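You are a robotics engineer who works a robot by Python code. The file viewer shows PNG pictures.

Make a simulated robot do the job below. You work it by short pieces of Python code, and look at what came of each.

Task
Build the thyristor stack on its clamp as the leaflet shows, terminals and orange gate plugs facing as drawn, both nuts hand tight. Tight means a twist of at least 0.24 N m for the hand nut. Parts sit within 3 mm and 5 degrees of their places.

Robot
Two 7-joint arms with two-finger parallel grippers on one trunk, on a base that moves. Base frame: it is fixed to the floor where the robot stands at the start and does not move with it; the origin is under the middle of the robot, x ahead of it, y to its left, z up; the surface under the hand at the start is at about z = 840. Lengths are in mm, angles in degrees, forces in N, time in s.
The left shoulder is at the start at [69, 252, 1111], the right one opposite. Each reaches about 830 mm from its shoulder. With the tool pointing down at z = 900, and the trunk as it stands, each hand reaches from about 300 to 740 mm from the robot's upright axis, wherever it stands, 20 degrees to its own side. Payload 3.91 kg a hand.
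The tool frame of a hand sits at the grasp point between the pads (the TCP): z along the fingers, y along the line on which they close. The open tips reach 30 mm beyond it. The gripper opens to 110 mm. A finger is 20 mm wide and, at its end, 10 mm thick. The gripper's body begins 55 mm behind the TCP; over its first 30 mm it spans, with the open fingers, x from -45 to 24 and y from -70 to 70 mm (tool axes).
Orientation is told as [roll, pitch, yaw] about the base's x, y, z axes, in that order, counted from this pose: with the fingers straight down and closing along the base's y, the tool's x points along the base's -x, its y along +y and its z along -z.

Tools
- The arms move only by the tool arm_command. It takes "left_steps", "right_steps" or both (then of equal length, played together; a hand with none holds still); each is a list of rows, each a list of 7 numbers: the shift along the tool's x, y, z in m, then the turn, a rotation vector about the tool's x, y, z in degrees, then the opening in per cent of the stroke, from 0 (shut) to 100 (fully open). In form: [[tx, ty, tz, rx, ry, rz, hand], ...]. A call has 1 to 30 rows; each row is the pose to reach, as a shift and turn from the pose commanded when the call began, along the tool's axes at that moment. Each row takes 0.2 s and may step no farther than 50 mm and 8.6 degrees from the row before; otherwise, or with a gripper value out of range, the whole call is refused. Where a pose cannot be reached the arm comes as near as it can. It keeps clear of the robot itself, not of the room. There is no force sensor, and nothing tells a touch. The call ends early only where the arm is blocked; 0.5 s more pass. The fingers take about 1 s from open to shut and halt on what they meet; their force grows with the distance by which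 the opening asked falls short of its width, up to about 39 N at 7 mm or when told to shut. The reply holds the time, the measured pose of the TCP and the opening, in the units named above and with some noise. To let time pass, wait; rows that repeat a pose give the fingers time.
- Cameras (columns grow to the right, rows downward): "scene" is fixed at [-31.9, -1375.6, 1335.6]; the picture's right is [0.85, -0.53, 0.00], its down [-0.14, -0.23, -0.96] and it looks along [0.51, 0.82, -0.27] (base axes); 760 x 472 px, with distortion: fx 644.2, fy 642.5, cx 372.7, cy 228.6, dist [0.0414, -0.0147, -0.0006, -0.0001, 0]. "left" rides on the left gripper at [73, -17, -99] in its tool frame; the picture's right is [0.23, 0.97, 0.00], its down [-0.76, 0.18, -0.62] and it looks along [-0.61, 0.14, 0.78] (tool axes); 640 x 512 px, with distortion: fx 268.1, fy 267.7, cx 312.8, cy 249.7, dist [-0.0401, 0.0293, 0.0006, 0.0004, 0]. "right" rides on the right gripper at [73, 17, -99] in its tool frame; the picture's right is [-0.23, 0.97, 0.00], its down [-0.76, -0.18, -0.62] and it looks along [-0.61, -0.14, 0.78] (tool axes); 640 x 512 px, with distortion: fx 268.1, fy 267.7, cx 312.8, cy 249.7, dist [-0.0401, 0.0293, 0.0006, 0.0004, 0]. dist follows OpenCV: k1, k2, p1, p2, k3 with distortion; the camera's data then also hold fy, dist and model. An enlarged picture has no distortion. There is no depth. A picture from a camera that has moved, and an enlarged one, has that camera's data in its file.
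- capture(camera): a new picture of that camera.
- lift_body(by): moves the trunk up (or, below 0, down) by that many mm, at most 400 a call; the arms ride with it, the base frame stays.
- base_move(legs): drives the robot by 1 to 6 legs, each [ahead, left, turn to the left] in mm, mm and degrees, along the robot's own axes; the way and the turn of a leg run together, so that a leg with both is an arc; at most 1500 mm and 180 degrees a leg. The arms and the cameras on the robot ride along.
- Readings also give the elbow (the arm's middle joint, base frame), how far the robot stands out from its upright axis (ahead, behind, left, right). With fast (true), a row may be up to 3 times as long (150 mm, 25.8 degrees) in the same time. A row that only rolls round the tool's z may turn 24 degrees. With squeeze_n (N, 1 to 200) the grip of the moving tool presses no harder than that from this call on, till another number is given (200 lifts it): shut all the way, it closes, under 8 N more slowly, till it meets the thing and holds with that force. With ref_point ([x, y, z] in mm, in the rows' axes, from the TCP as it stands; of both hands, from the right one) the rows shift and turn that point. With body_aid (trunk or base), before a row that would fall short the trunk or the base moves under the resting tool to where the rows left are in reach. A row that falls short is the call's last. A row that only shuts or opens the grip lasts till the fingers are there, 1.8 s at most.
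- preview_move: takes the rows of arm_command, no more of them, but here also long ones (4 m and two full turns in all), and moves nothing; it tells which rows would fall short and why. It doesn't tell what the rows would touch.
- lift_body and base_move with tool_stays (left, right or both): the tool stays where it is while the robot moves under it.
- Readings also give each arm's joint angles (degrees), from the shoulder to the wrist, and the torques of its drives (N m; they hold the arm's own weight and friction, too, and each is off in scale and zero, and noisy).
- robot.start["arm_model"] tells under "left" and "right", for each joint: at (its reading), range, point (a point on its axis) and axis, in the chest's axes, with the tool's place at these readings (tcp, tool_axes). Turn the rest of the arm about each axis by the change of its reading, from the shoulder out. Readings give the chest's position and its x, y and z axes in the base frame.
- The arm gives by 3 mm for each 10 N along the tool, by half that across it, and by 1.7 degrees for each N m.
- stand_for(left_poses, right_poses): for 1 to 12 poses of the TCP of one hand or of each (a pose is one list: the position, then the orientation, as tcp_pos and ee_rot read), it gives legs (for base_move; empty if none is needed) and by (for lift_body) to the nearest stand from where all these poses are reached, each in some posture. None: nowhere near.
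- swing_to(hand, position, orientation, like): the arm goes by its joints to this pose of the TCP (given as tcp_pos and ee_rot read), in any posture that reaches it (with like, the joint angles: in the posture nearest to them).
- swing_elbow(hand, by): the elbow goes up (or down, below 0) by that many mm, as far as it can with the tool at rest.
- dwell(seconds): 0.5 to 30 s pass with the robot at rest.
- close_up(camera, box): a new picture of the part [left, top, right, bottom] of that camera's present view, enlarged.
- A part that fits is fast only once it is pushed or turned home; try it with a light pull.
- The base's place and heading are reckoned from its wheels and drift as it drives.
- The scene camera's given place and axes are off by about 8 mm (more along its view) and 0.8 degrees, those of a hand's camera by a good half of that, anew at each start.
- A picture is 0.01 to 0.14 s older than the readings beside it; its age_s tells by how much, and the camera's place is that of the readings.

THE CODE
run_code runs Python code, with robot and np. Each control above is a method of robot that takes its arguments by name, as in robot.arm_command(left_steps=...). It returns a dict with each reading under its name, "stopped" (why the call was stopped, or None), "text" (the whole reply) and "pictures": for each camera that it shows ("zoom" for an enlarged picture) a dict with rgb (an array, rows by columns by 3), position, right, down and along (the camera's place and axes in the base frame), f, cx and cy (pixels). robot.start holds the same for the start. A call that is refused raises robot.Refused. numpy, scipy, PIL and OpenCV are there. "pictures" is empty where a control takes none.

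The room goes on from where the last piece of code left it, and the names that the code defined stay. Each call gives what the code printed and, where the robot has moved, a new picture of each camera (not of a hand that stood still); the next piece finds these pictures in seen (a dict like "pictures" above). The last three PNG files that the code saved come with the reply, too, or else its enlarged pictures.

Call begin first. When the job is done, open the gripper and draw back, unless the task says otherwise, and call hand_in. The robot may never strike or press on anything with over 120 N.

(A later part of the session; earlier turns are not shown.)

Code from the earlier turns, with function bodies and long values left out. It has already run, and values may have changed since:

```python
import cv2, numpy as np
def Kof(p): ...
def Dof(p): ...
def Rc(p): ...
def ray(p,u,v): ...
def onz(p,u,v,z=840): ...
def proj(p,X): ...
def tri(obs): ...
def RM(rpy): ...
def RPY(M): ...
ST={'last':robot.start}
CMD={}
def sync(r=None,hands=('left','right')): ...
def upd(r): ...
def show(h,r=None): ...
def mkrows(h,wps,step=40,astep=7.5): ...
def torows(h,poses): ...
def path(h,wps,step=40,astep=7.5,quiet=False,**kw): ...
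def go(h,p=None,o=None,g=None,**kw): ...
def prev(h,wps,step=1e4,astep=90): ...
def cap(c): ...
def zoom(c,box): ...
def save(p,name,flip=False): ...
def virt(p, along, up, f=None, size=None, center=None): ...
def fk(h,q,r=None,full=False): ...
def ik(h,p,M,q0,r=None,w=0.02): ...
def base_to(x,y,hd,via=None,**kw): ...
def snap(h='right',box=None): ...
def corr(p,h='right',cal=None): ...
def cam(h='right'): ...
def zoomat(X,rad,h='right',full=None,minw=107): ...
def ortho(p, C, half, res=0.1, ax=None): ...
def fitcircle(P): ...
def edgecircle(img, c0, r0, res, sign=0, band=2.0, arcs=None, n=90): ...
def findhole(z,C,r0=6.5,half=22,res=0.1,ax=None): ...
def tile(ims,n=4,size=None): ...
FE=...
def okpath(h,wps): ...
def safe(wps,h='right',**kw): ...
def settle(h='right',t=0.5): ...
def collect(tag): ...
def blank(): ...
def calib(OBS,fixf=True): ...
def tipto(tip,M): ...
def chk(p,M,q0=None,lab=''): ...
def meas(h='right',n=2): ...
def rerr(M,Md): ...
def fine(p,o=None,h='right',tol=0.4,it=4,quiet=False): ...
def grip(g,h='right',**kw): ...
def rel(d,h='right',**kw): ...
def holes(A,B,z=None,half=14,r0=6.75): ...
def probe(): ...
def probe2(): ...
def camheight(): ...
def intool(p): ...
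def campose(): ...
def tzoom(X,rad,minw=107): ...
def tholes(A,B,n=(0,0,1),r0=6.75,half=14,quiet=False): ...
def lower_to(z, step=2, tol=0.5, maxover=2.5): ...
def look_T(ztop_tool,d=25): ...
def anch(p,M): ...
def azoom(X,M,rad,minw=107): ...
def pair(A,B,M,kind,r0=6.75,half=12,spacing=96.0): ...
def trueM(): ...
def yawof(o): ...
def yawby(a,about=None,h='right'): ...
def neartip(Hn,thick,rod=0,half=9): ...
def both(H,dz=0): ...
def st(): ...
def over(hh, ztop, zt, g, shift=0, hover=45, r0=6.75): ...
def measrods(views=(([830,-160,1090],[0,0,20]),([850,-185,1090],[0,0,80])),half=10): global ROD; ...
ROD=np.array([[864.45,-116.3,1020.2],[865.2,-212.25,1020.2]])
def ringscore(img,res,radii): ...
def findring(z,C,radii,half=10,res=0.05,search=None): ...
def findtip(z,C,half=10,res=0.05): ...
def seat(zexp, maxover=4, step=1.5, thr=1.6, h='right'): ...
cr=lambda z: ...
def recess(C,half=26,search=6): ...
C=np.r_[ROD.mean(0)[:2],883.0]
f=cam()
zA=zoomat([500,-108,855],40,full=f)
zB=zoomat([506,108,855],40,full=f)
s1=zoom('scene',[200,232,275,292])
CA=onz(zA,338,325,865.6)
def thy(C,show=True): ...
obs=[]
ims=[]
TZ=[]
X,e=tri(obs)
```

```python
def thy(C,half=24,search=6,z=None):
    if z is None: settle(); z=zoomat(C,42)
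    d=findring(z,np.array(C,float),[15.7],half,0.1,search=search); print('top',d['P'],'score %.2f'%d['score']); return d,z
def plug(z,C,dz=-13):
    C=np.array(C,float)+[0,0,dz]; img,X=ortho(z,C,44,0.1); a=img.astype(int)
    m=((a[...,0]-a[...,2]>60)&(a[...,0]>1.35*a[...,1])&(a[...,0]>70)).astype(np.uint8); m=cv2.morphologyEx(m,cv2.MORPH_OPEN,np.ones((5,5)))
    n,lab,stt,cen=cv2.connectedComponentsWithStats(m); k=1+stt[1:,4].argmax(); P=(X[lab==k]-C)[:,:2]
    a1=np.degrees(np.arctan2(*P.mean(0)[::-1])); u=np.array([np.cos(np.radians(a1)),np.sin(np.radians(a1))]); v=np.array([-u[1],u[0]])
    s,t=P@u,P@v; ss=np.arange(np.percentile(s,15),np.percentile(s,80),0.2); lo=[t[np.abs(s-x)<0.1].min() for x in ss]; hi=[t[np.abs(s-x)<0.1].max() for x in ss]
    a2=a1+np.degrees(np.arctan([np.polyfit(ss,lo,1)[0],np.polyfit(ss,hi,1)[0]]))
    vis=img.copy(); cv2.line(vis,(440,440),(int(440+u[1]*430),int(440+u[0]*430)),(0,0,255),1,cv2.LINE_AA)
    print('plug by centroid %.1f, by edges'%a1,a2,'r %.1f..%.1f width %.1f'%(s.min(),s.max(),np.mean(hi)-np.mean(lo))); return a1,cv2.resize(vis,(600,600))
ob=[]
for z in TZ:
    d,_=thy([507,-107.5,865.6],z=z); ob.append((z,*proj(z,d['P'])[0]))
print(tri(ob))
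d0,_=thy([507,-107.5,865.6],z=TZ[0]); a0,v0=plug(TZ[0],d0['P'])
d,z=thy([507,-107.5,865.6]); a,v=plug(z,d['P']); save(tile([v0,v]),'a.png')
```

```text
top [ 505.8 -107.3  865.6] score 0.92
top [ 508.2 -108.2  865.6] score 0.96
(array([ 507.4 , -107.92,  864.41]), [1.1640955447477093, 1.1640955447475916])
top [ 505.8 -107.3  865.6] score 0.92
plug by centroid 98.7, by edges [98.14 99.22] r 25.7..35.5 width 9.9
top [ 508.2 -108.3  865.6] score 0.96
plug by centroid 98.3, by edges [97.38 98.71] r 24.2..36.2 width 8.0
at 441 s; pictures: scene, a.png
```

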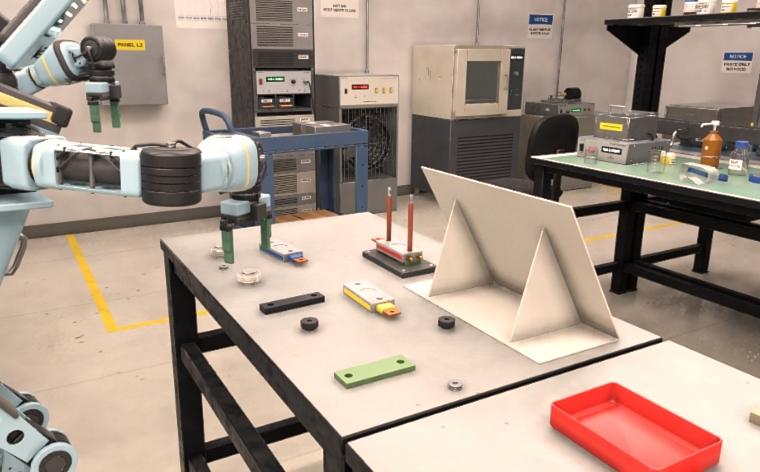

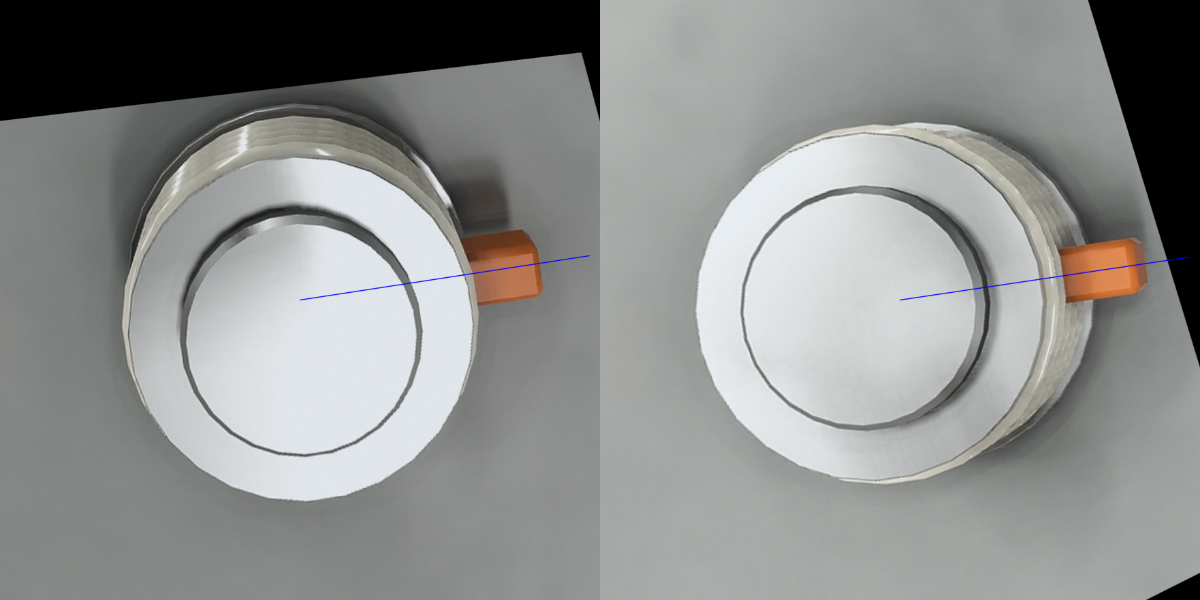

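```python
def thy_in_hand(ztop,lab=''):
    settle(); M=trueM(); X=M@np.array([0,0,ztop]); z=azoom(X,M,42)
    d=findring(z,X,[15.7],24,0.1,search=8)
    img,XX=ortho(z,X,24,0.1); i=np.unravel_index(np.linalg.norm(XX-d['P'],axis=2).argmin(),XX.shape[:2])
    c,r,sd,fr=edgecircle(img,(i[1],i[0]),15.7,0.1,band=0.4)
    a,v=plug(z,d['P']); print(lab,'centre in tool',M.T@d['P'],'score %.2f r %.2f'%(d['score'],r),'plug rel. yaw %.1f'%(a-RPY(M)[2]),'w',ST['last']['right_grip_width'])
    return M.T@d['P'],a-RPY(M)[2],v
yaw=98.3-166
safe([([507.5,-108,900],[0,0,yaw],75)],quiet=True)
c,ar,v=thy_in_hand(900-865.6); e=CMD['right'][1]@c; rel([e[0],e[1],0],quiet=True)
rel([0,0,876-CMD['right'][0][2]],step=6,quiet=True); p=st()
c,ar,v=thy_in_hand(p[2]-865.6)
e=CMD['right'][1]@c
if np.hypot(*e[:2])>1: rel([e[0],e[1],0],quiet=True); c,ar,v=thy_in_hand(p[2]-865.6)
grip(0); p=st(); ZT=p[2]-865.6; c,ar,v=thy_in_hand(ZT)
rel([0,0,8],step=2,quiet=True); c,ar,v=thy_in_hand(ZT)
save(v,'a.png'); save(zoom('scene',[215,240,290,295]),'b.png')
```

```text
plug by centroid 98.2, by edges [97.68 98.53] r 24.0..35.5 width 7.9
 centre in tool [ 2.6  -0.01 34.4 ] score 0.93 r 15.60 plug rel. yaw 165.8 w 83.0
cmd [ 506.51 -105.6   876.  ] cam-cmd [ 1.13 -0.77  0.8 ] rot [0.11 0.2  0.23] w 83.0 tq [15.72, 0.76, 10.99, 0.73, 0.02, 0.07, 0.12] elbow [311.8, -334.3, 1121.7]
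plug by centroid 98.2, by edges [97.25 98.58] r 23.7..36.5 width 8.0
 centre in tool [-2.46 -0.58 11.2 ] score 0.89 r 15.74 plug rel. yaw 165.8 w 83.0
plug by centroid 98.2, by edges [97.37 98.51] r 23.8..36.4 width 8.0
 centre in tool [ 0.34 -0.29 11.2 ] score 0.89 r 15.73 plug rel. yaw 165.8 w 83.0
grip 50.1 [507.3, -107.7, 876.8]
cmd [ 506.9 -108.1  876. ] cam-cmd [ 0.98 -0.79 -0.49] rot [ 0.1   0.25 -0.23] w 50.1 tq [15.41, 0.66, 11.01, 0.98, 0.02, 0.01, 0.15] elbow [306.6, -337.5, 1122.8]
plug by centroid 98.2, by edges [97.69 98.83] r 23.7..36.3 width 7.9
 centre in tool [ 0.89 -0.07  9.92] score 0.86 r 15.55 plug rel. yaw 166.0 w 50.1
plug by centroid 98.2, by edges [97.77 98.8 ] r 23.7..36.4 width 7.9
 centre in tool [ 0.89 -0.07  9.92] score 0.87 r 15.57 plug rel. yaw 166.0 w 50.1
at 451 s; pictures: scene, right, a.png, b.png
```

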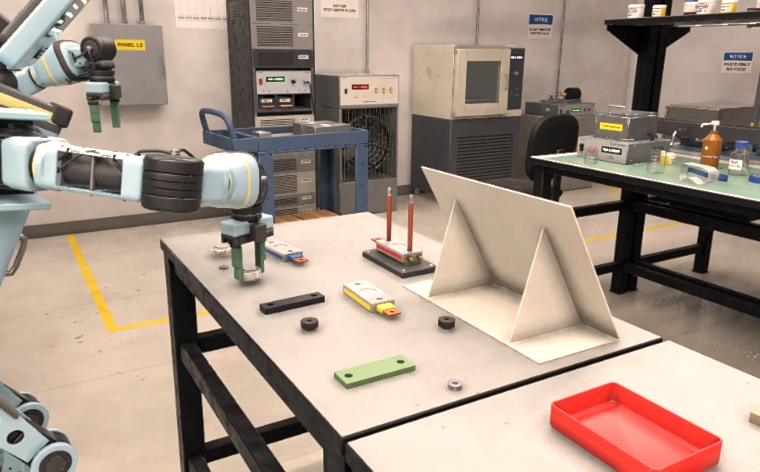

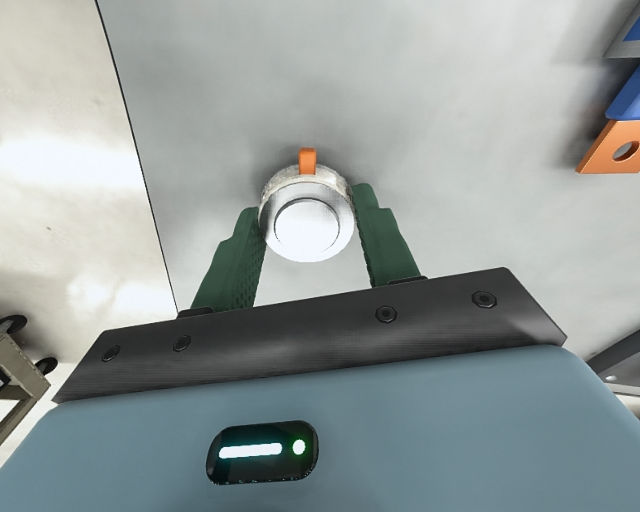

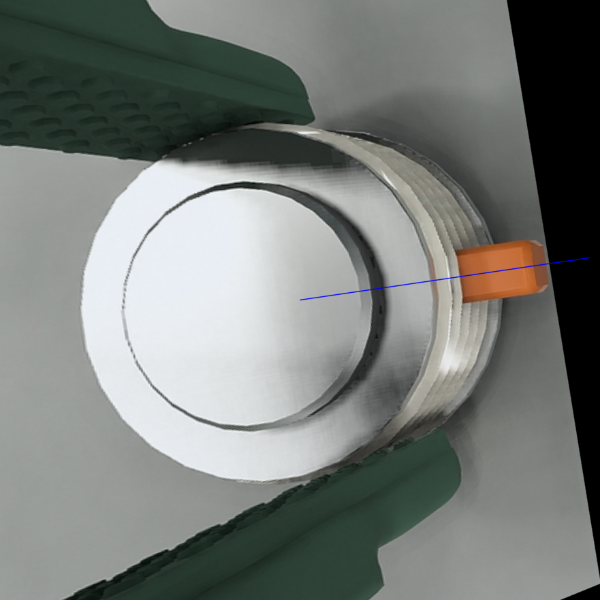

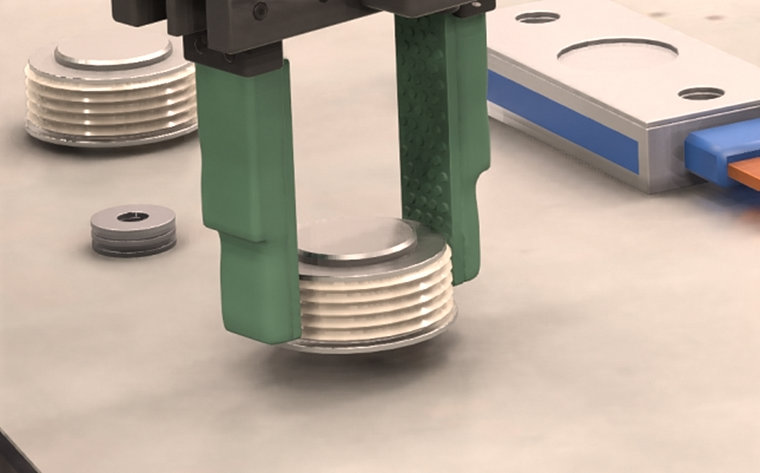

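```python
ZT=10.8; c,ar,v=thy_in_hand(ZT); CT=c
safe([([510,-100,1000],None),([520,-90,1085],[0,0,-90])],step=14,astep=5,quiet=True)
base_to(150,146,12)
yawP=40+yawof(ROD)-90-ar; print(yawP)
safe([([864.5,-164,1085],[0,0,yawP])],step=15,astep=5)
c,ar,v=thy_in_hand(ZT)
f=cam(); ims=[]
for X in ROD:
    d=findtip(zoomat(X,14,full=f),X,half=12); print(d['P'],d['score']); ims.append(d['vis'])
d,z=recess(np.array([864.1,-164.3,885.3]),search=8); save(tile(ims+[d['vis']]),'a.png')
```

```text
plug by centroid 98.3, by edges [97.64 98.71] r 23.7..36.4 width 7.9
 centre in tool [ 0.58 -0.09 10.8 ] score 0.85 r 15.74 plug rel. yaw 166.1 w 50.1
base [139.6, 143.4, 12.1] None chest [185.9, 154.0, 1150.3]
-125.68681192624669
right pos [865.9, -163.6, 1086.4] rot [-0.1, 0.0, -125.7] w 50.1 q [128.5, 35.6, -87.2, 35.4, 87.7, -104.0, 137.5] stop None t 460.6
   err [1.4 0.4 1.4] [ 0.06  0.08 -0.01]
plug by centroid 40.6, by edges [40.06 41.72] r 23.7..36.5 width 7.9
 centre in tool [ 0.58 -0.05 10.8 ] score 0.88 r 15.75 plug rel. yaw 166.3 w 50.1
[ 865.65 -116.6  1020.2 ] 0.9471367597579956
[ 858.05 -215.7  1020.2 ] 0.3183237910270691
recess [ 865.7 -163.3  885.3] score 0.84 r 17.77 sd 0.08
at 462 s; pictures: scene, right, left, a.png
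```

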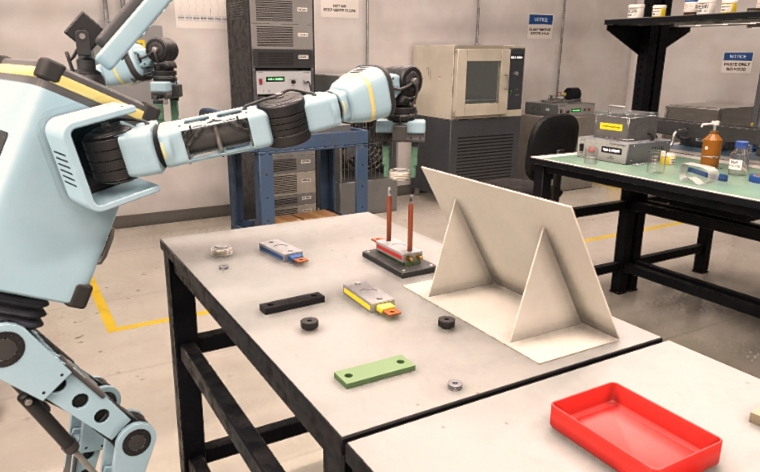

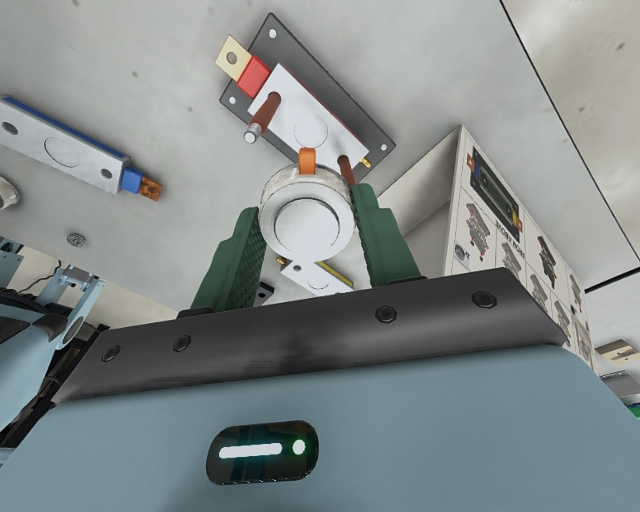

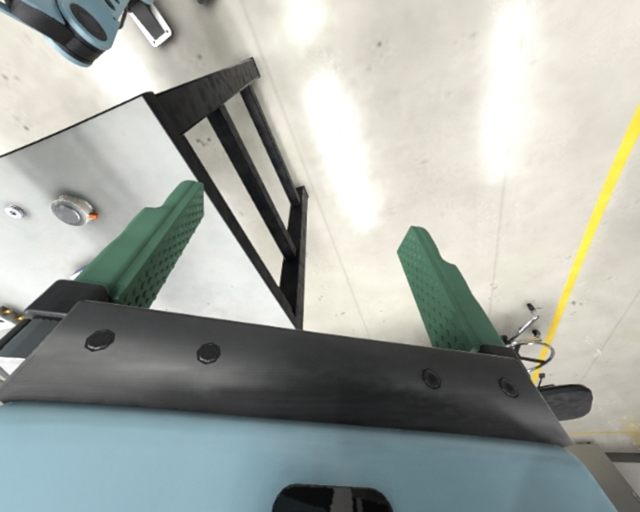

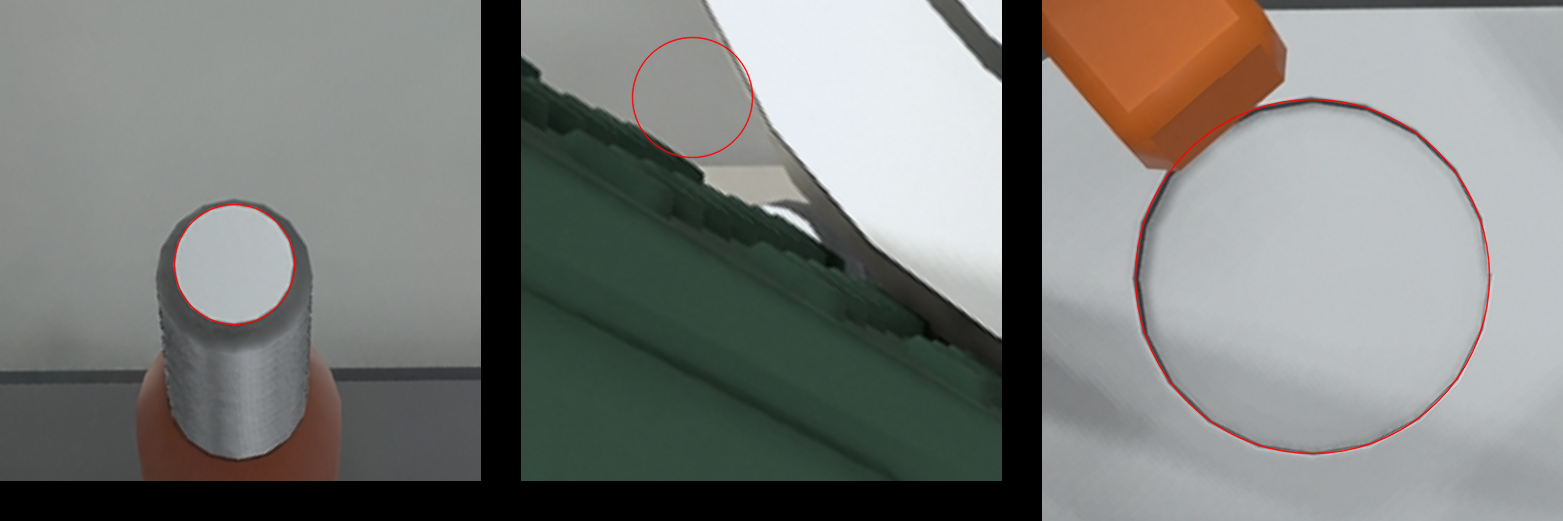

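```python
def edge(z,C,n,span,inner=5,outer=5,res=0.05):
    # first strong edge going outward along n, on the horizontal plane through C; returns offset along n at C and the line's angle
    n=np.array([n[0],n[1],0.]); t=np.array([-n[1],n[0],0.]); img,X=ortho(z,np.array(C,float),(span,outer),res,np.array([t,n]).T)
    g=cv2.GaussianBlur(img.astype(np.float32).mean(2),(0,0),sigmaX=10,sigmaY=1.5); d=np.abs(np.gradient(g,axis=0)); P=[]
    for j in range(15,g.shape[1]-15,10):
        col=d[:,j]; k=np.argmax(col>max(0.35*col.max(),0.5)); k=k+np.argmax(col[k:k+5]); P.append(((j*res-span),(k*res-outer)))
    P=np.array(P); ok=np.ones(len(P),bool)
    for it in range(4):
        c=np.polyfit(P[ok,0],P[ok,1],1); e=P[:,1]-np.polyval(c,P[:,0]); ok=np.abs(e)<max(0.06,2.5*np.median(np.abs(e)))
    vis=img.copy(); cv2.line(vis,(0,int((np.polyval(c,-span)+outer)/res)),(img.shape[1],int((np.polyval(c,span)+outer)/res)),(0,0,255),1)
    return c[1],-np.degrees(np.arctan(c[0])),vis
def sinkcentre(C,ztop,yaw=0.0,ex=27.0,ey=63.0,yspan=(38,18),xspan=(17,8)):
    # C: expected recess centre (base frame); returns recess centre relative to the TCP (world axes)
    settle(); M=trueM(); p=campose()[0]; X=np.array([C[0],C[1],ztop])-p
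    a=np.radians(yaw); ux=np.array([np.cos(a),np.sin(a),0]); uy=np.array([-np.sin(a),np.cos(a),0])
    E1=X+ux*ex+uy*yspan[0]; E2=X+uy*ey+ux*xspan[0]; z=azoom((E1+E2)/2,M,32)
    o1,a1,v1=edge(z,E1,ux,yspan[1]); o2,a2,v2=edge(z,E2,uy,xspan[1])
    Y=X+ux*o1+uy*o2
    print('TCP',p,'edge offsets %.2f %.2f angles %.2f %.2f'%(o1,o2,a1+yaw,a2+yaw),'centre rel TCP',Y); return Y,M,p,tile([v1,v2],1)
RC=d['P'].copy()
Y,M,p,v=sinkcentre(RC,885.3,0.45); print('recess rel TCP',RC-p); save(v,'a.png')
```

```text
TCP [ 865.77 -162.68 1084.6 ] edge offsets -0.42 -0.60 angles 0.57 0.45 centre rel TCP [  -0.49   -1.22 -199.3 ]
recess rel TCP [  -0.07   -0.62 -199.3 ]
at 462 s; pictures: scene, a.png
```

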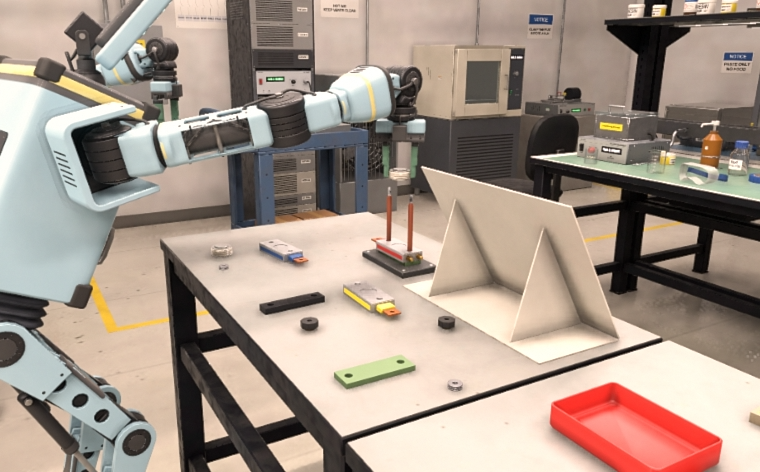

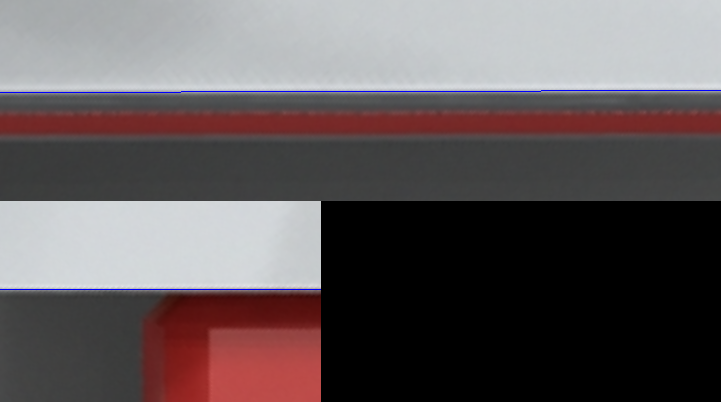

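```python
def steer(ztop,yaw=0.5,gain=1.0,move=True):
    Y,M,p,v=sinkcentre(RC,ztop,yaw,26.7,62.6); e=(Y-M@CT)[:2]; print('   recess - thyristor',e,'gap %.1f'%(p[2]-ZT-26-ztop))
    if move and np.hypot(*e)>0.45: rel([e[0]*gain,e[1]*gain,0],quiet=True)
    return e,v
rel([0,0,1030-CMD['right'][0][2]],step=10,quiet=True); steer(885.3)
rel([0,0,-50],step=8,quiet=True); e,v=steer(885.3); st()
save(zoom('scene',[340,140,460,280]),'b.png'); save(v,'a.png')
```

```text
TCP [ 862.27 -164.68 1029.95] edge offsets -1.13 -0.52 angles 0.62 0.74 centre rel TCP [   2.3     0.85 -144.65]
   recess - thyristor [2.05 0.33] gap 107.9
TCP [ 867.45 -162.78  978.62] edge offsets -0.70 -0.50 angles 0.60 0.50 centre rel TCP [ -2.44  -1.02 -93.32]
   recess - thyristor [-2.69 -1.56] gap 56.5
cmd [ 863.85 -165.23  980.  ] cam-cmd [ 0.93  1.11 -0.97] rot [0.06 0.19 0.01] w 50.1 tq [23.89, -1.25, 8.58, -0.11, -0.02, 0.03, 0.14] elbow [563.6, -222.9, 1154.0]
at 468 s; pictures: scene, right, b.png, a.png
```

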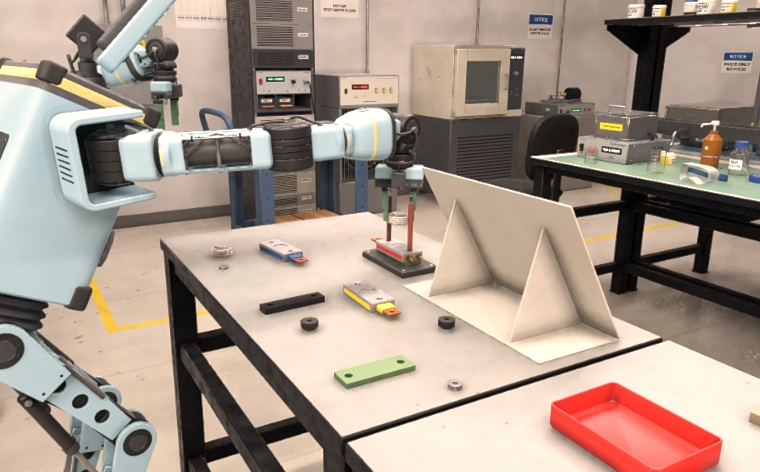

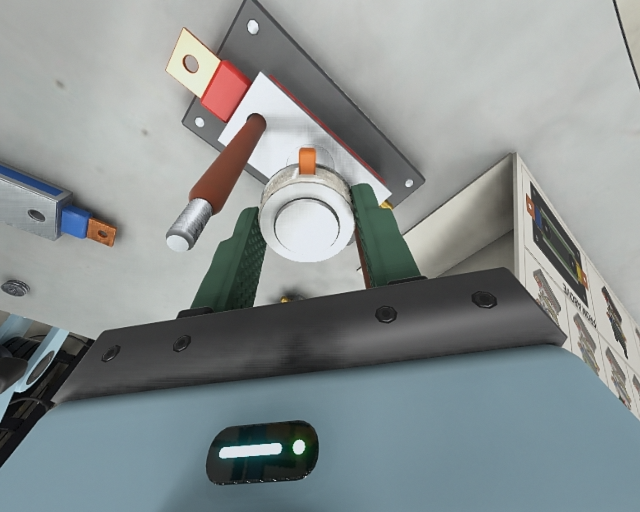

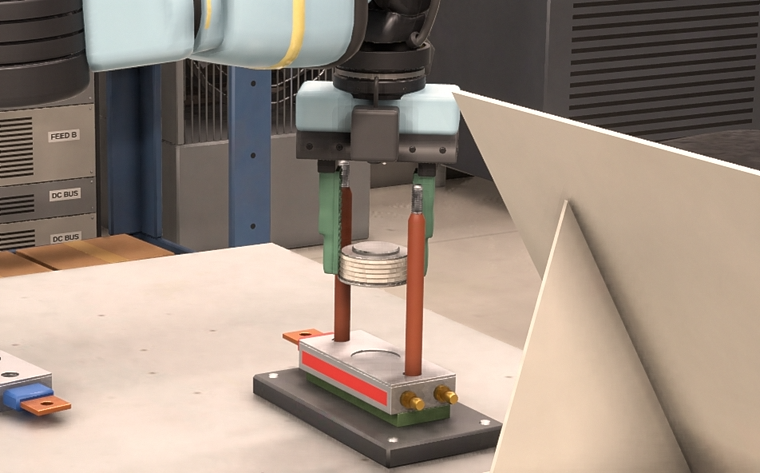

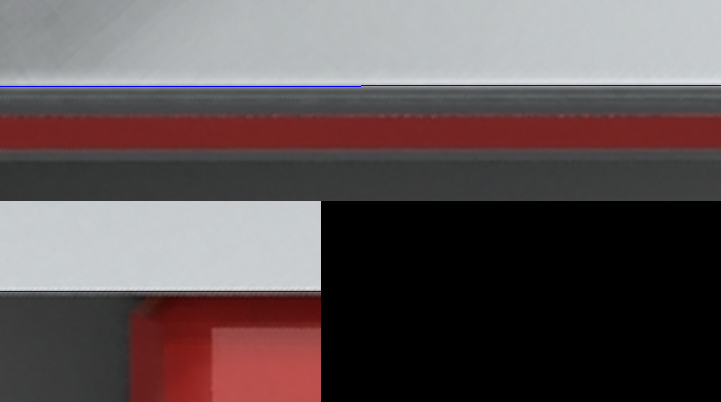

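```python
rel([0,0,-25],step=4,quiet=True); st(); steer(885.3,gain=0.6)
rel([0,0,-22],step=4,quiet=True); st(); steer(885.3,gain=0.6)
rel([0,0,926.5-CMD['right'][0][2]],step=2,quiet=True); st()
for i in range(4):
    e,v=steer(885.3,gain=0.7)
    if np.hypot(*e)<=0.45: break
save(zoom('scene',[365,210,435,270]),'b.png'); save(v,'a.png')
```

```text
cmd [ 863.85 -165.23  955.  ] cam-cmd [ 1.1  -0.6  -0.57] rot [0.08 0.11 0.16] w 50.1 tq [24.21, -0.82, 8.82, 0.35, -0.03, 0.01, 0.11] elbow [559.6, -225.9, 1144.1]
TCP [ 864.95 -165.84  954.54] edge offsets -0.18 -0.55 angles 0.61 0.50 centre rel TCP [  0.57   1.99 -69.24]
   recess - thyristor [0.31 1.46] gap 32.4
cmd [ 864.04 -164.35  933.  ] cam-cmd [ 1.41 -1.28 -0.76] rot [0.11 0.04 0.02] w 50.1 tq [24.37, 0.03, 8.54, 0.13, 0.05, 0.01, 0.15] elbow [564.5, -224.3, 1131.9]
TCP [ 865.45 -165.73  932.33] edge offsets -0.36 -1.25 angles 0.56 0.50 centre rel TCP [ -0.1    1.18 -47.03]
   recess - thyristor [-0.36  0.65] gap 10.2
cmd [ 863.82 -163.96  926.5 ] cam-cmd [ 1.7   0.34 -2.35] rot [-0.03  0.14  0.07] w 50.1 tq [24.41, -0.32, 8.68, 0.01, 0.0, 0.0, 0.11] elbow [561.5, -226.9, 1129.5]
TCP [ 865.53 -163.53  924.25] edge offsets 0.46 -0.30 angles 0.58 0.50 centre rel TCP [  0.63  -0.07 -38.95]
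   recess - thyristor [ 0.38 -0.59] gap 2.2
TCP [ 865.54 -163.53  924.25] edge offsets 0.46 -0.30 angles 0.57 0.50 centre rel TCP [  0.63  -0.07 -38.95]
   recess - thyristor [ 0.37 -0.59] gap 2.1
TCP [ 864.1  -163.28  924.1 ] edge offsets -0.59 0.95 angles 0.60 0.50 centre rel TCP [  1.01   0.93 -38.8 ]
   recess - thyristor [0.75 0.4 ] gap 2.0
TCP [ 863.64 -164.87  924.92] edge offsets -1.18 -0.55 angles 0.62 0.50 centre rel TCP [  0.88   1.01 -39.62]
   recess - thyristor [0.63 0.48] gap 2.8
at 480 s; pictures: scene, right, b.png, a.png
```

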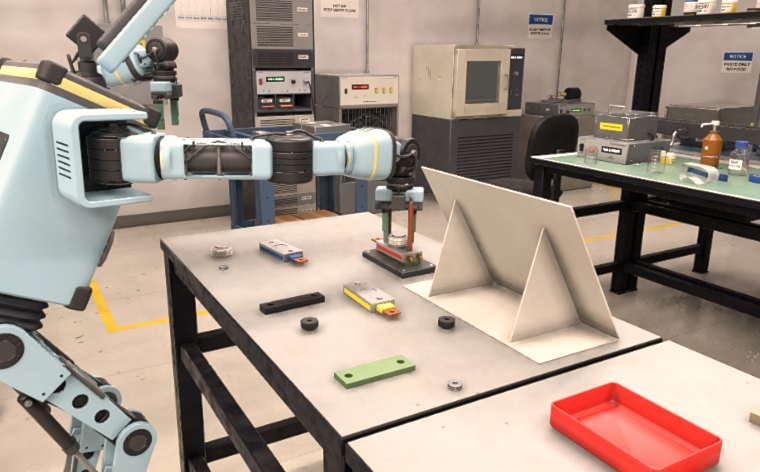

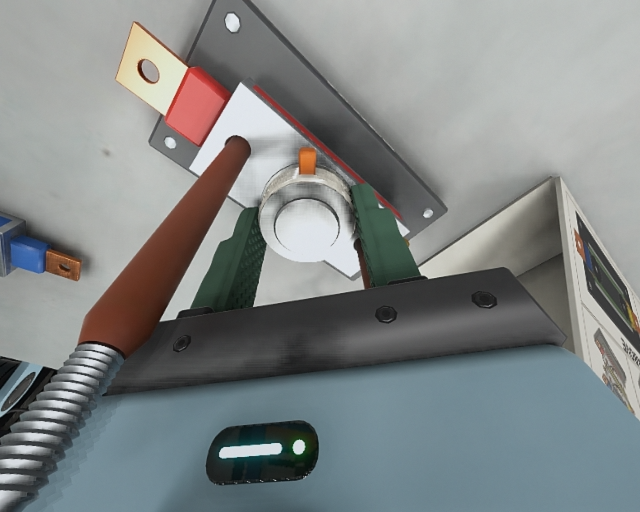

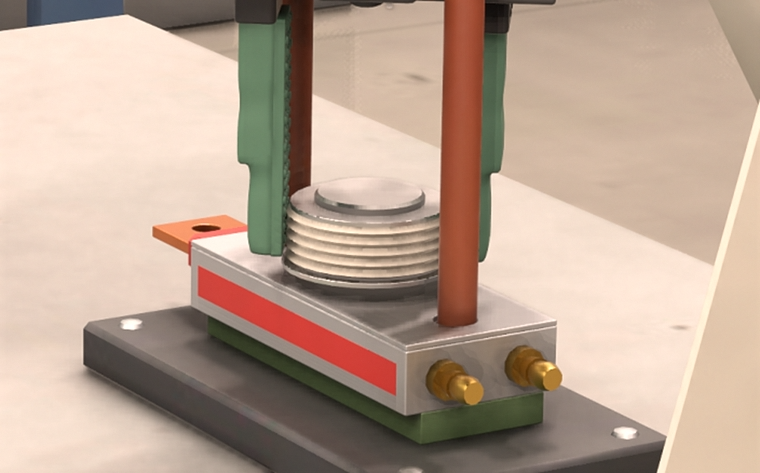

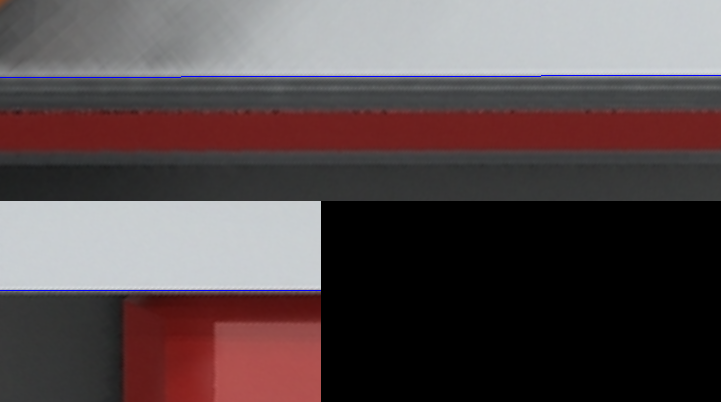

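```python
zs=seat(920.6,maxover=3.5,step=1.5)
e,v=steer(885.3,move=False); c,ar,v=thy_in_hand(ZT)
save(zoom('scene',[365,210,435,270]),'b.png')
```

```text
cmd [ 865.31 -164.18  926.5 ] cam-cmd [-0.03  0.44 -1.37] rot [0.01 0.15 0.04] w 50.1 tq [24.42, 0.5, 8.65, 0.11, 0.02, 0.04, 0.14] elbow [560.0, -226.9, 1127.2]
cmd [ 865.31 -164.18  925.  ] cam-cmd [ 0.81 -0.72 -2.12] rot [0.11 0.08 0.08] w 50.1 tq [25.09, -0.47, 8.95, -0.33, 0.01, 0.01, 0.1] elbow [560.7, -223.7, 1130.1]
cmd [ 865.31 -164.18  923.5 ] cam-cmd [-0.23 -0.5  -2.37] rot [-0.    0.04  0.17] w 50.1 tq [24.45, -0.04, 8.93, -0.1, 0.04, 0.03, 0.16] elbow [561.5, -225.3, 1128.9]
cmd [ 865.31 -164.18  922.  ] cam-cmd [-1.1   2.8   0.99] rot [0.11 0.2  0.06] w 50.1 tq [22.85, -0.28, 8.18, 0.08, 0.02, -0.06, 0.13] elbow [561.3, -222.2, 1128.3]
cmd [ 865.31 -164.18  920.5 ] cam-cmd [-1.07  2.79  2.43] rot [0.16 0.17 0.05] w 50.1 tq [21.37, -0.11, 6.78, 0.34, 0.09, 0.0, 0.1] elbow [561.3, -222.2, 1128.3]
seat z 922.9291611353823 expected 920.6
TCP [ 864.25 -161.39  922.93] edge offsets -1.83 1.25 angles 0.61 0.50 centre rel TCP [ -0.39  -0.68 -37.63]
   recess - thyristor [-0.65 -1.21] gap 0.8
plug by centroid 40.6, by edges [39.63 41.74] r 23.7..36.5 width 7.9
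 centre in tool [ 0.58 -0.05 10.8 ] score 0.79 r 15.72 plug rel. yaw 166.2 w 50.1
at 485 s; pictures: scene, right, b.png
```

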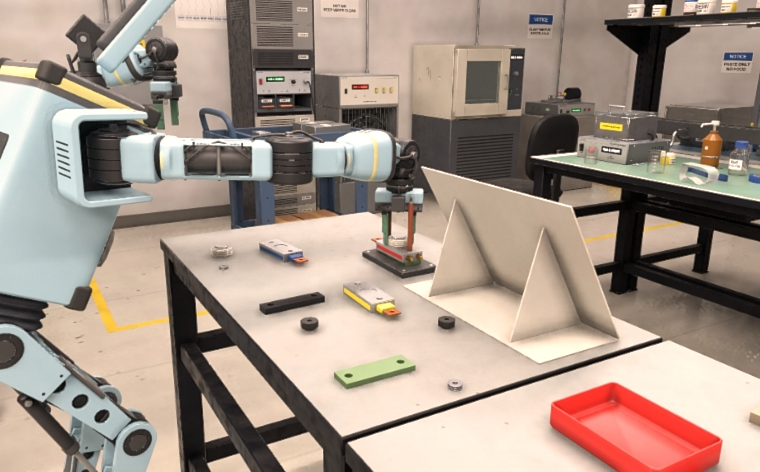

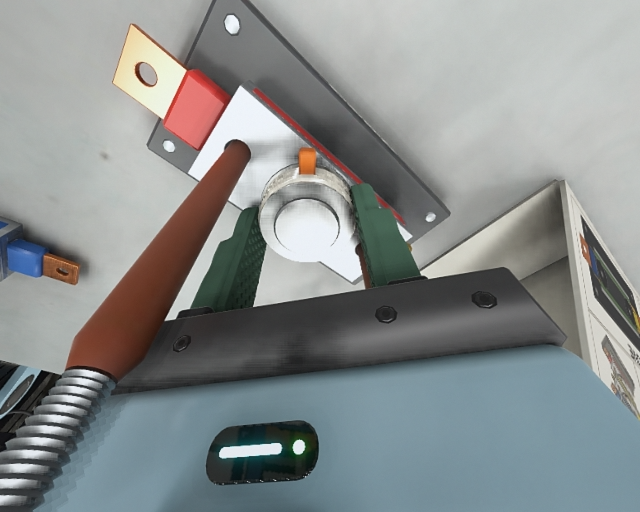

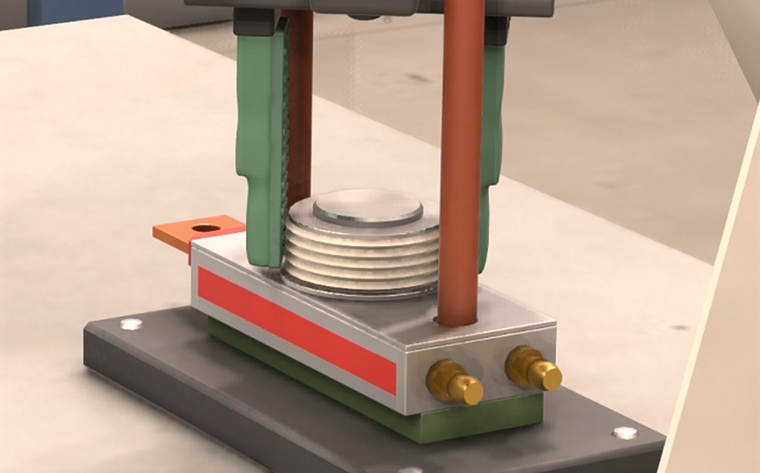

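```python
def shift(z1,z2,box):
    l,t,r,b=box; a=cv2.cvtColor(z1['rgb'],cv2.COLOR_RGB2GRAY).astype(np.float32); c=cv2.cvtColor(z2['rgb'],cv2.COLOR_RGB2GRAY).astype(np.float32)
    m=25; s=cv2.matchTemplate(c[t-m:b+m,l-m:r+m],a[t:b,l:r],cv2.TM_CCOEFF_NORMED); _,mx,_,(x,y)=cv2.minMaxLoc(s)
    sub=lambda p,q,w:0.5*(p-w)/(p-2*q+w)
    return np.array([x-m+sub(*s[y,x-1:x+2]),y-m+sub(*s[y-1:y+2,x])]),mx
zA=zoom('scene',[365,210,435,270])
for d in ([0,-1.2,1.5],[0,-1,0],[0,0,-1.5]):
    rel(d,quiet=True); st(); zB=zoom('scene',[365,210,435,270]); print('scene shift px',shift(zA,zB,(305,185,430,285)),'sink',shift(zA,zB,(380,330,560,420)))
e,v=steer(885.3,move=False); save(zB,'b.png')
```

```text
cmd [ 865.31 -165.38  922.  ] cam-cmd [ 0.16  0.81 -1.32] rot [ 0.1  -0.02  0.03] w 50.1 tq [22.73, -0.04, 7.61, -0.61, -0.24, 0.04, 0.11] elbow [561.3, -222.2, 1128.3]
scene shift px (array([3.11, 0.98], dtype=float32), 0.9625524878501892) sink (array([0.03, 0.01], dtype=float32), 0.9986228942871094)
cmd [ 865.31 -166.38  922.  ] cam-cmd [ 0.53  1.41 -1.24] rot [0.25 0.08 0.09] w 50.1 tq [23.13, 1.51, 7.55, -0.68, -0.51, -0.01, 0.15] elbow [561.3, -222.2, 1128.3]
scene shift px (array([4.73, 1.34], dtype=float32), 0.9305421113967896) sink (array([1.78, 0.24], dtype=float32), 0.9788584113121033)
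cmd [ 865.31 -166.38  920.5 ] cam-cmd [0.34 1.05 0.18] rot [0.26 0.   0.06] w 50.1 tq [21.1, 0.84, 6.71, -0.19, -0.35, -0.47, 0.16] elbow [561.9, -224.9, 1125.4]
scene shift px (array([5.06, 1.88], dtype=float32), 0.9421290159225464) sink (array([1.93, 0.71], dtype=float32), 0.976723313331604)
TCP [ 865.65 -165.24  920.68] edge offsets -0.34 -1.30 angles 0.66 0.50 centre rel TCP [ -0.28   0.64 -35.38]
   recess - thyristor [-0.55  0.09] gap -1.4
at 489 s; pictures: scene, b.png
```

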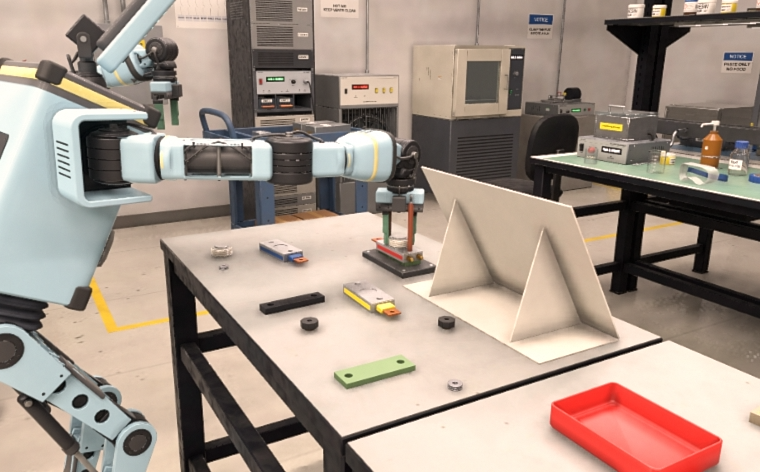

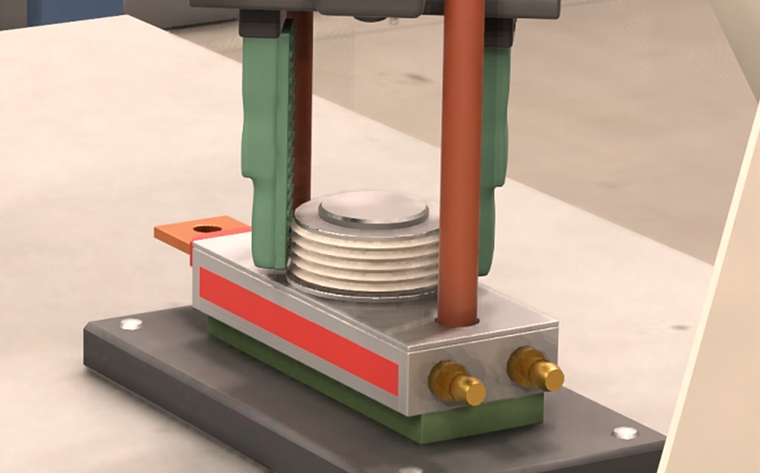

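```python
rel([0.2,1.0,1.5],quiet=True); grip(62)
rel([0,0.8,30],step=5,quiet=True); rel([0,0,130],step=15,quiet=True); grip(100)
d,z=thy([865.5,-164.5,909.8]); a,v=plug(z,d['P'])
f=cam(); t=np.array([findtip(zoomat(X,14,full=f),X,half=10)['P'] for X in ROD]); print(t,t.mean(0),yawof(t))
save(v,'a.png'); save(zoom('scene',[365,210,435,270]),'b.png')
```

```text
grip 68.6 [865.3, -166.6, 923.0]
grip 109.8 [867.1, -162.1, 1082.2]
top [ 864.9 -164.8  909.8] score 0.83
plug by centroid 17.8, by edges [90.6 40.3] r 14.8..36.2 width 30.5
[[ 865.05 -116.3  1020.2 ]
 [ 865.9  -211.75 1020.2 ]] [ 865.48 -164.02 1020.2 ] 90.51021608453391
at 496 s; pictures: scene, right, a.png, b.png
```

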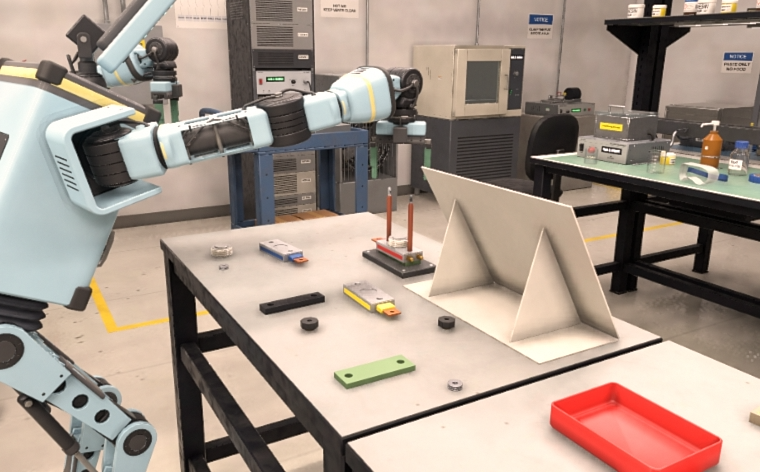

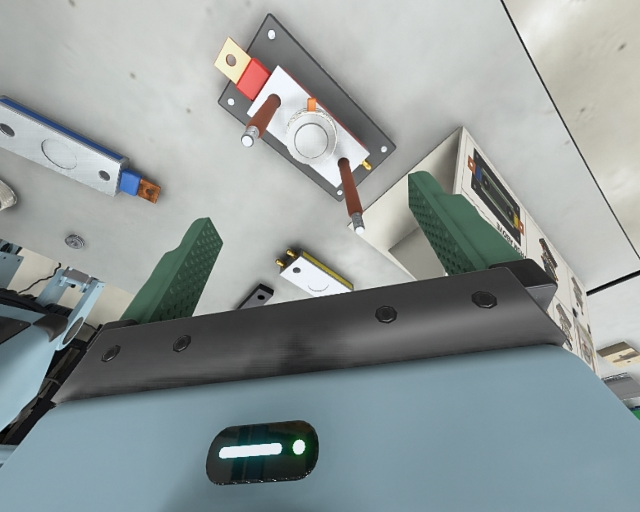

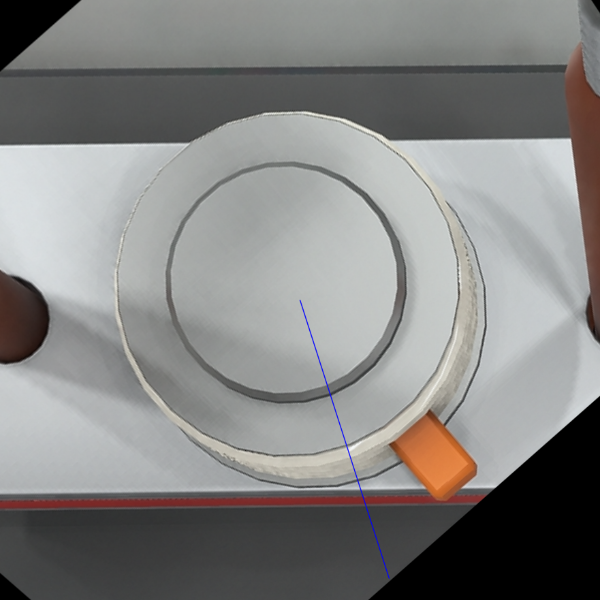

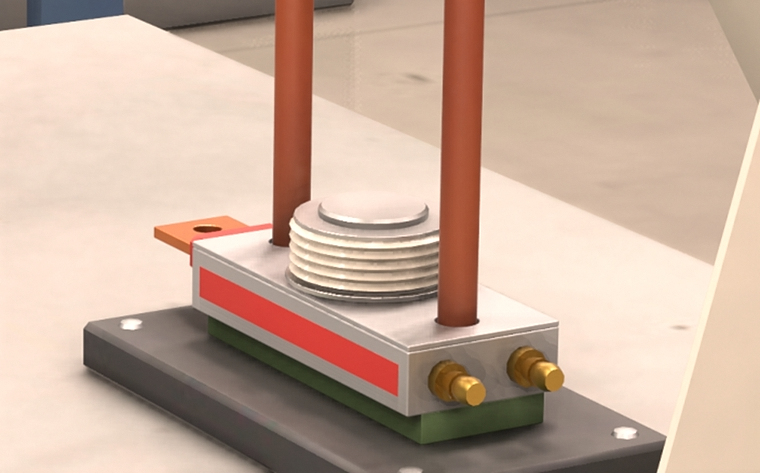

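```python
ROD=t.copy(); ROD[1]=ROD[0]+(t[1]-t[0])*96/np.linalg.norm(t[1]-t[0])
safe([([720,-130,1085],[0,0,-90]),([690,-110,1000],None)],quiet=True)
base_to(125,-85,12)
show('right')
Y2=FE['Y2']+[0,0,0]; f=cam(); print(proj(f,[Y2,Y2+[-20,-94,0]]))
```

```text
base [128.2, -87.4, 12.0] None chest [172.3, -75.4, 1145.4]
right pos [674.5, -338.8, 1001.2] rot [0.0, 0.0, -89.7] w 109.8 q [121.7, 64.8, -86.6, 105.3, 94.1, -97.0, 142.7] stop None t 500.9
[[303.55  84.03]
 [306.62 196.1 ]]
at 501 s; pictures: scene, right, left
```

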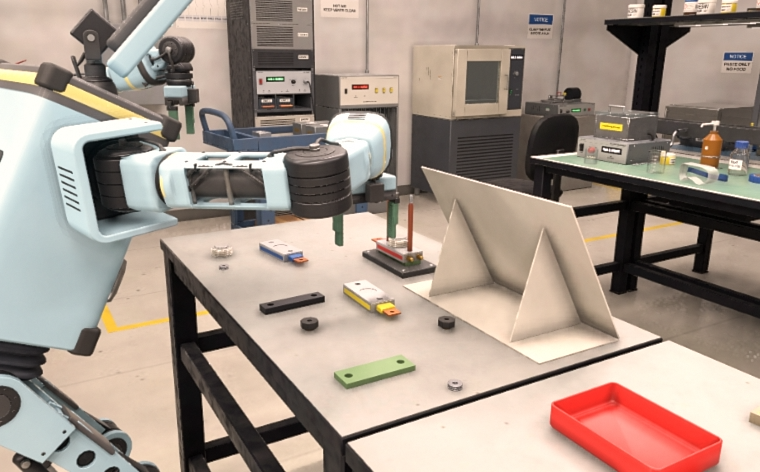

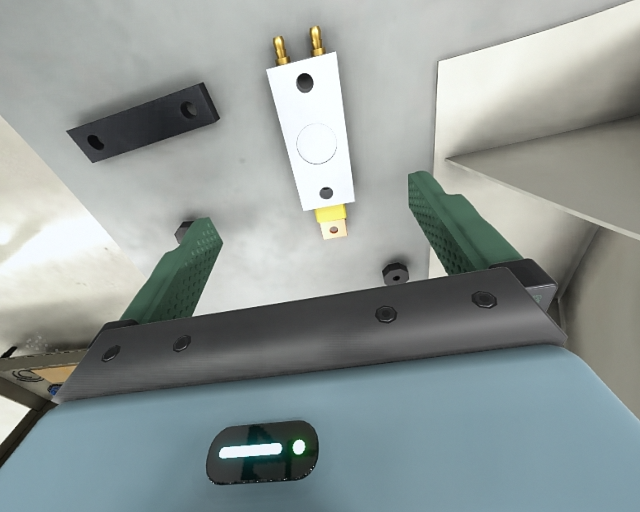

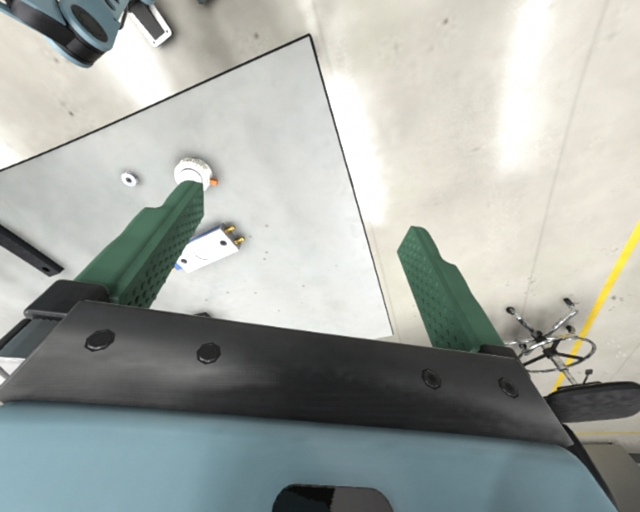

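```python
hh,ims=holes(onz(f,305,83,860),onz(f,326,192,860))
hh,ims=over(hh,860,875,75,shift=-8)
rel([0,0,875-CMD['right'][0][2]],step=8,quiet=True); st()
grip(0); p=st(); ZS=p[2]-860.1
def sink_in_hand(zs,sh=-8):
    settle(); M=trueM()
    A=M@np.array([48+sh,0,zs]); B=M@np.array([sh,0,zs-0.5])
    d1=findring(azoom(A,M,14),A,[6.75],13,0.05,search=5); d2=findring(azoom(B,M,26),B,[17.8],26,0.1,search=5)
    a,b=M.T@d1['P'],M.T@d2['P']; print('near hole',a,'%.2f'%d1['score'],'recess',b,'%.2f'%d2['score'],'dist %.2f'%np.linalg.norm((a-b)[:2]),'yaw in hand %.2f'%np.degrees(np.arctan2((a-b)[1],(a-b)[0])),'w',ST['last']['right_grip_width'])
    return a,b,tile([d1['vis'],d2['vis']])
a,b,v=sink_in_hand(ZS)
rel([0,0,8],step=3,quiet=True); a,b,v=sink_in_hand(ZS); save(v,'a.png')
```

```text
hole [ 682.8  -287.94  860.  ] r 6.76 sd 0.05 fr 1.00 sc 160
  hole [ 681.29 -383.46  860.  ] r 6.76 sd 0.05 fr 1.00 sc 129
  hole [ 682.93 -287.45  860.  ] r 6.72 sd 0.05 fr 1.00 sc 106
  hole [ 681.33 -382.25  860.  ] r 6.76 sd 0.06 fr 1.00 sc 132
off [-2.09 -0.97  0.52] yaw -90.96557737481854 centre [ 682.27 -326.85  860.  ]
cmd [ 680.18 -327.82  875.  ] cam-cmd [ 2.02  1.12 -0.28] rot [-0.05  0.17  0.25] w 82.7 tq [16.41, 0.6, 10.85, 0.79, 0.03, -0.01, 0.15] elbow [477.3, -557.3, 1111.6]
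grip 53.8 [680.7, -326.2, 875.2]
cmd [ 680.18 -327.82  875.  ] cam-cmd [ 0.57  2.56 -0.9 ] rot [ 0.13 -0.11 -0.18] w 53.8 tq [16.22, 0.53, 11.06, 0.54, 0.32, -0.24, 0.26] elbow [477.3, -557.3, 1111.6]
near hole [38.44 -0.32 14.  ] 0.98 recess [-8.9   0.02 13.5 ] 0.86 dist 47.34 yaw in hand -0.41 w 53.8
near hole [38.44 -0.32 14.  ] 0.97 recess [-8.9   0.12 13.5 ] 0.88 dist 47.34 yaw in hand -0.53 w 53.8
at 510 s; pictures: scene, right, a.png
```

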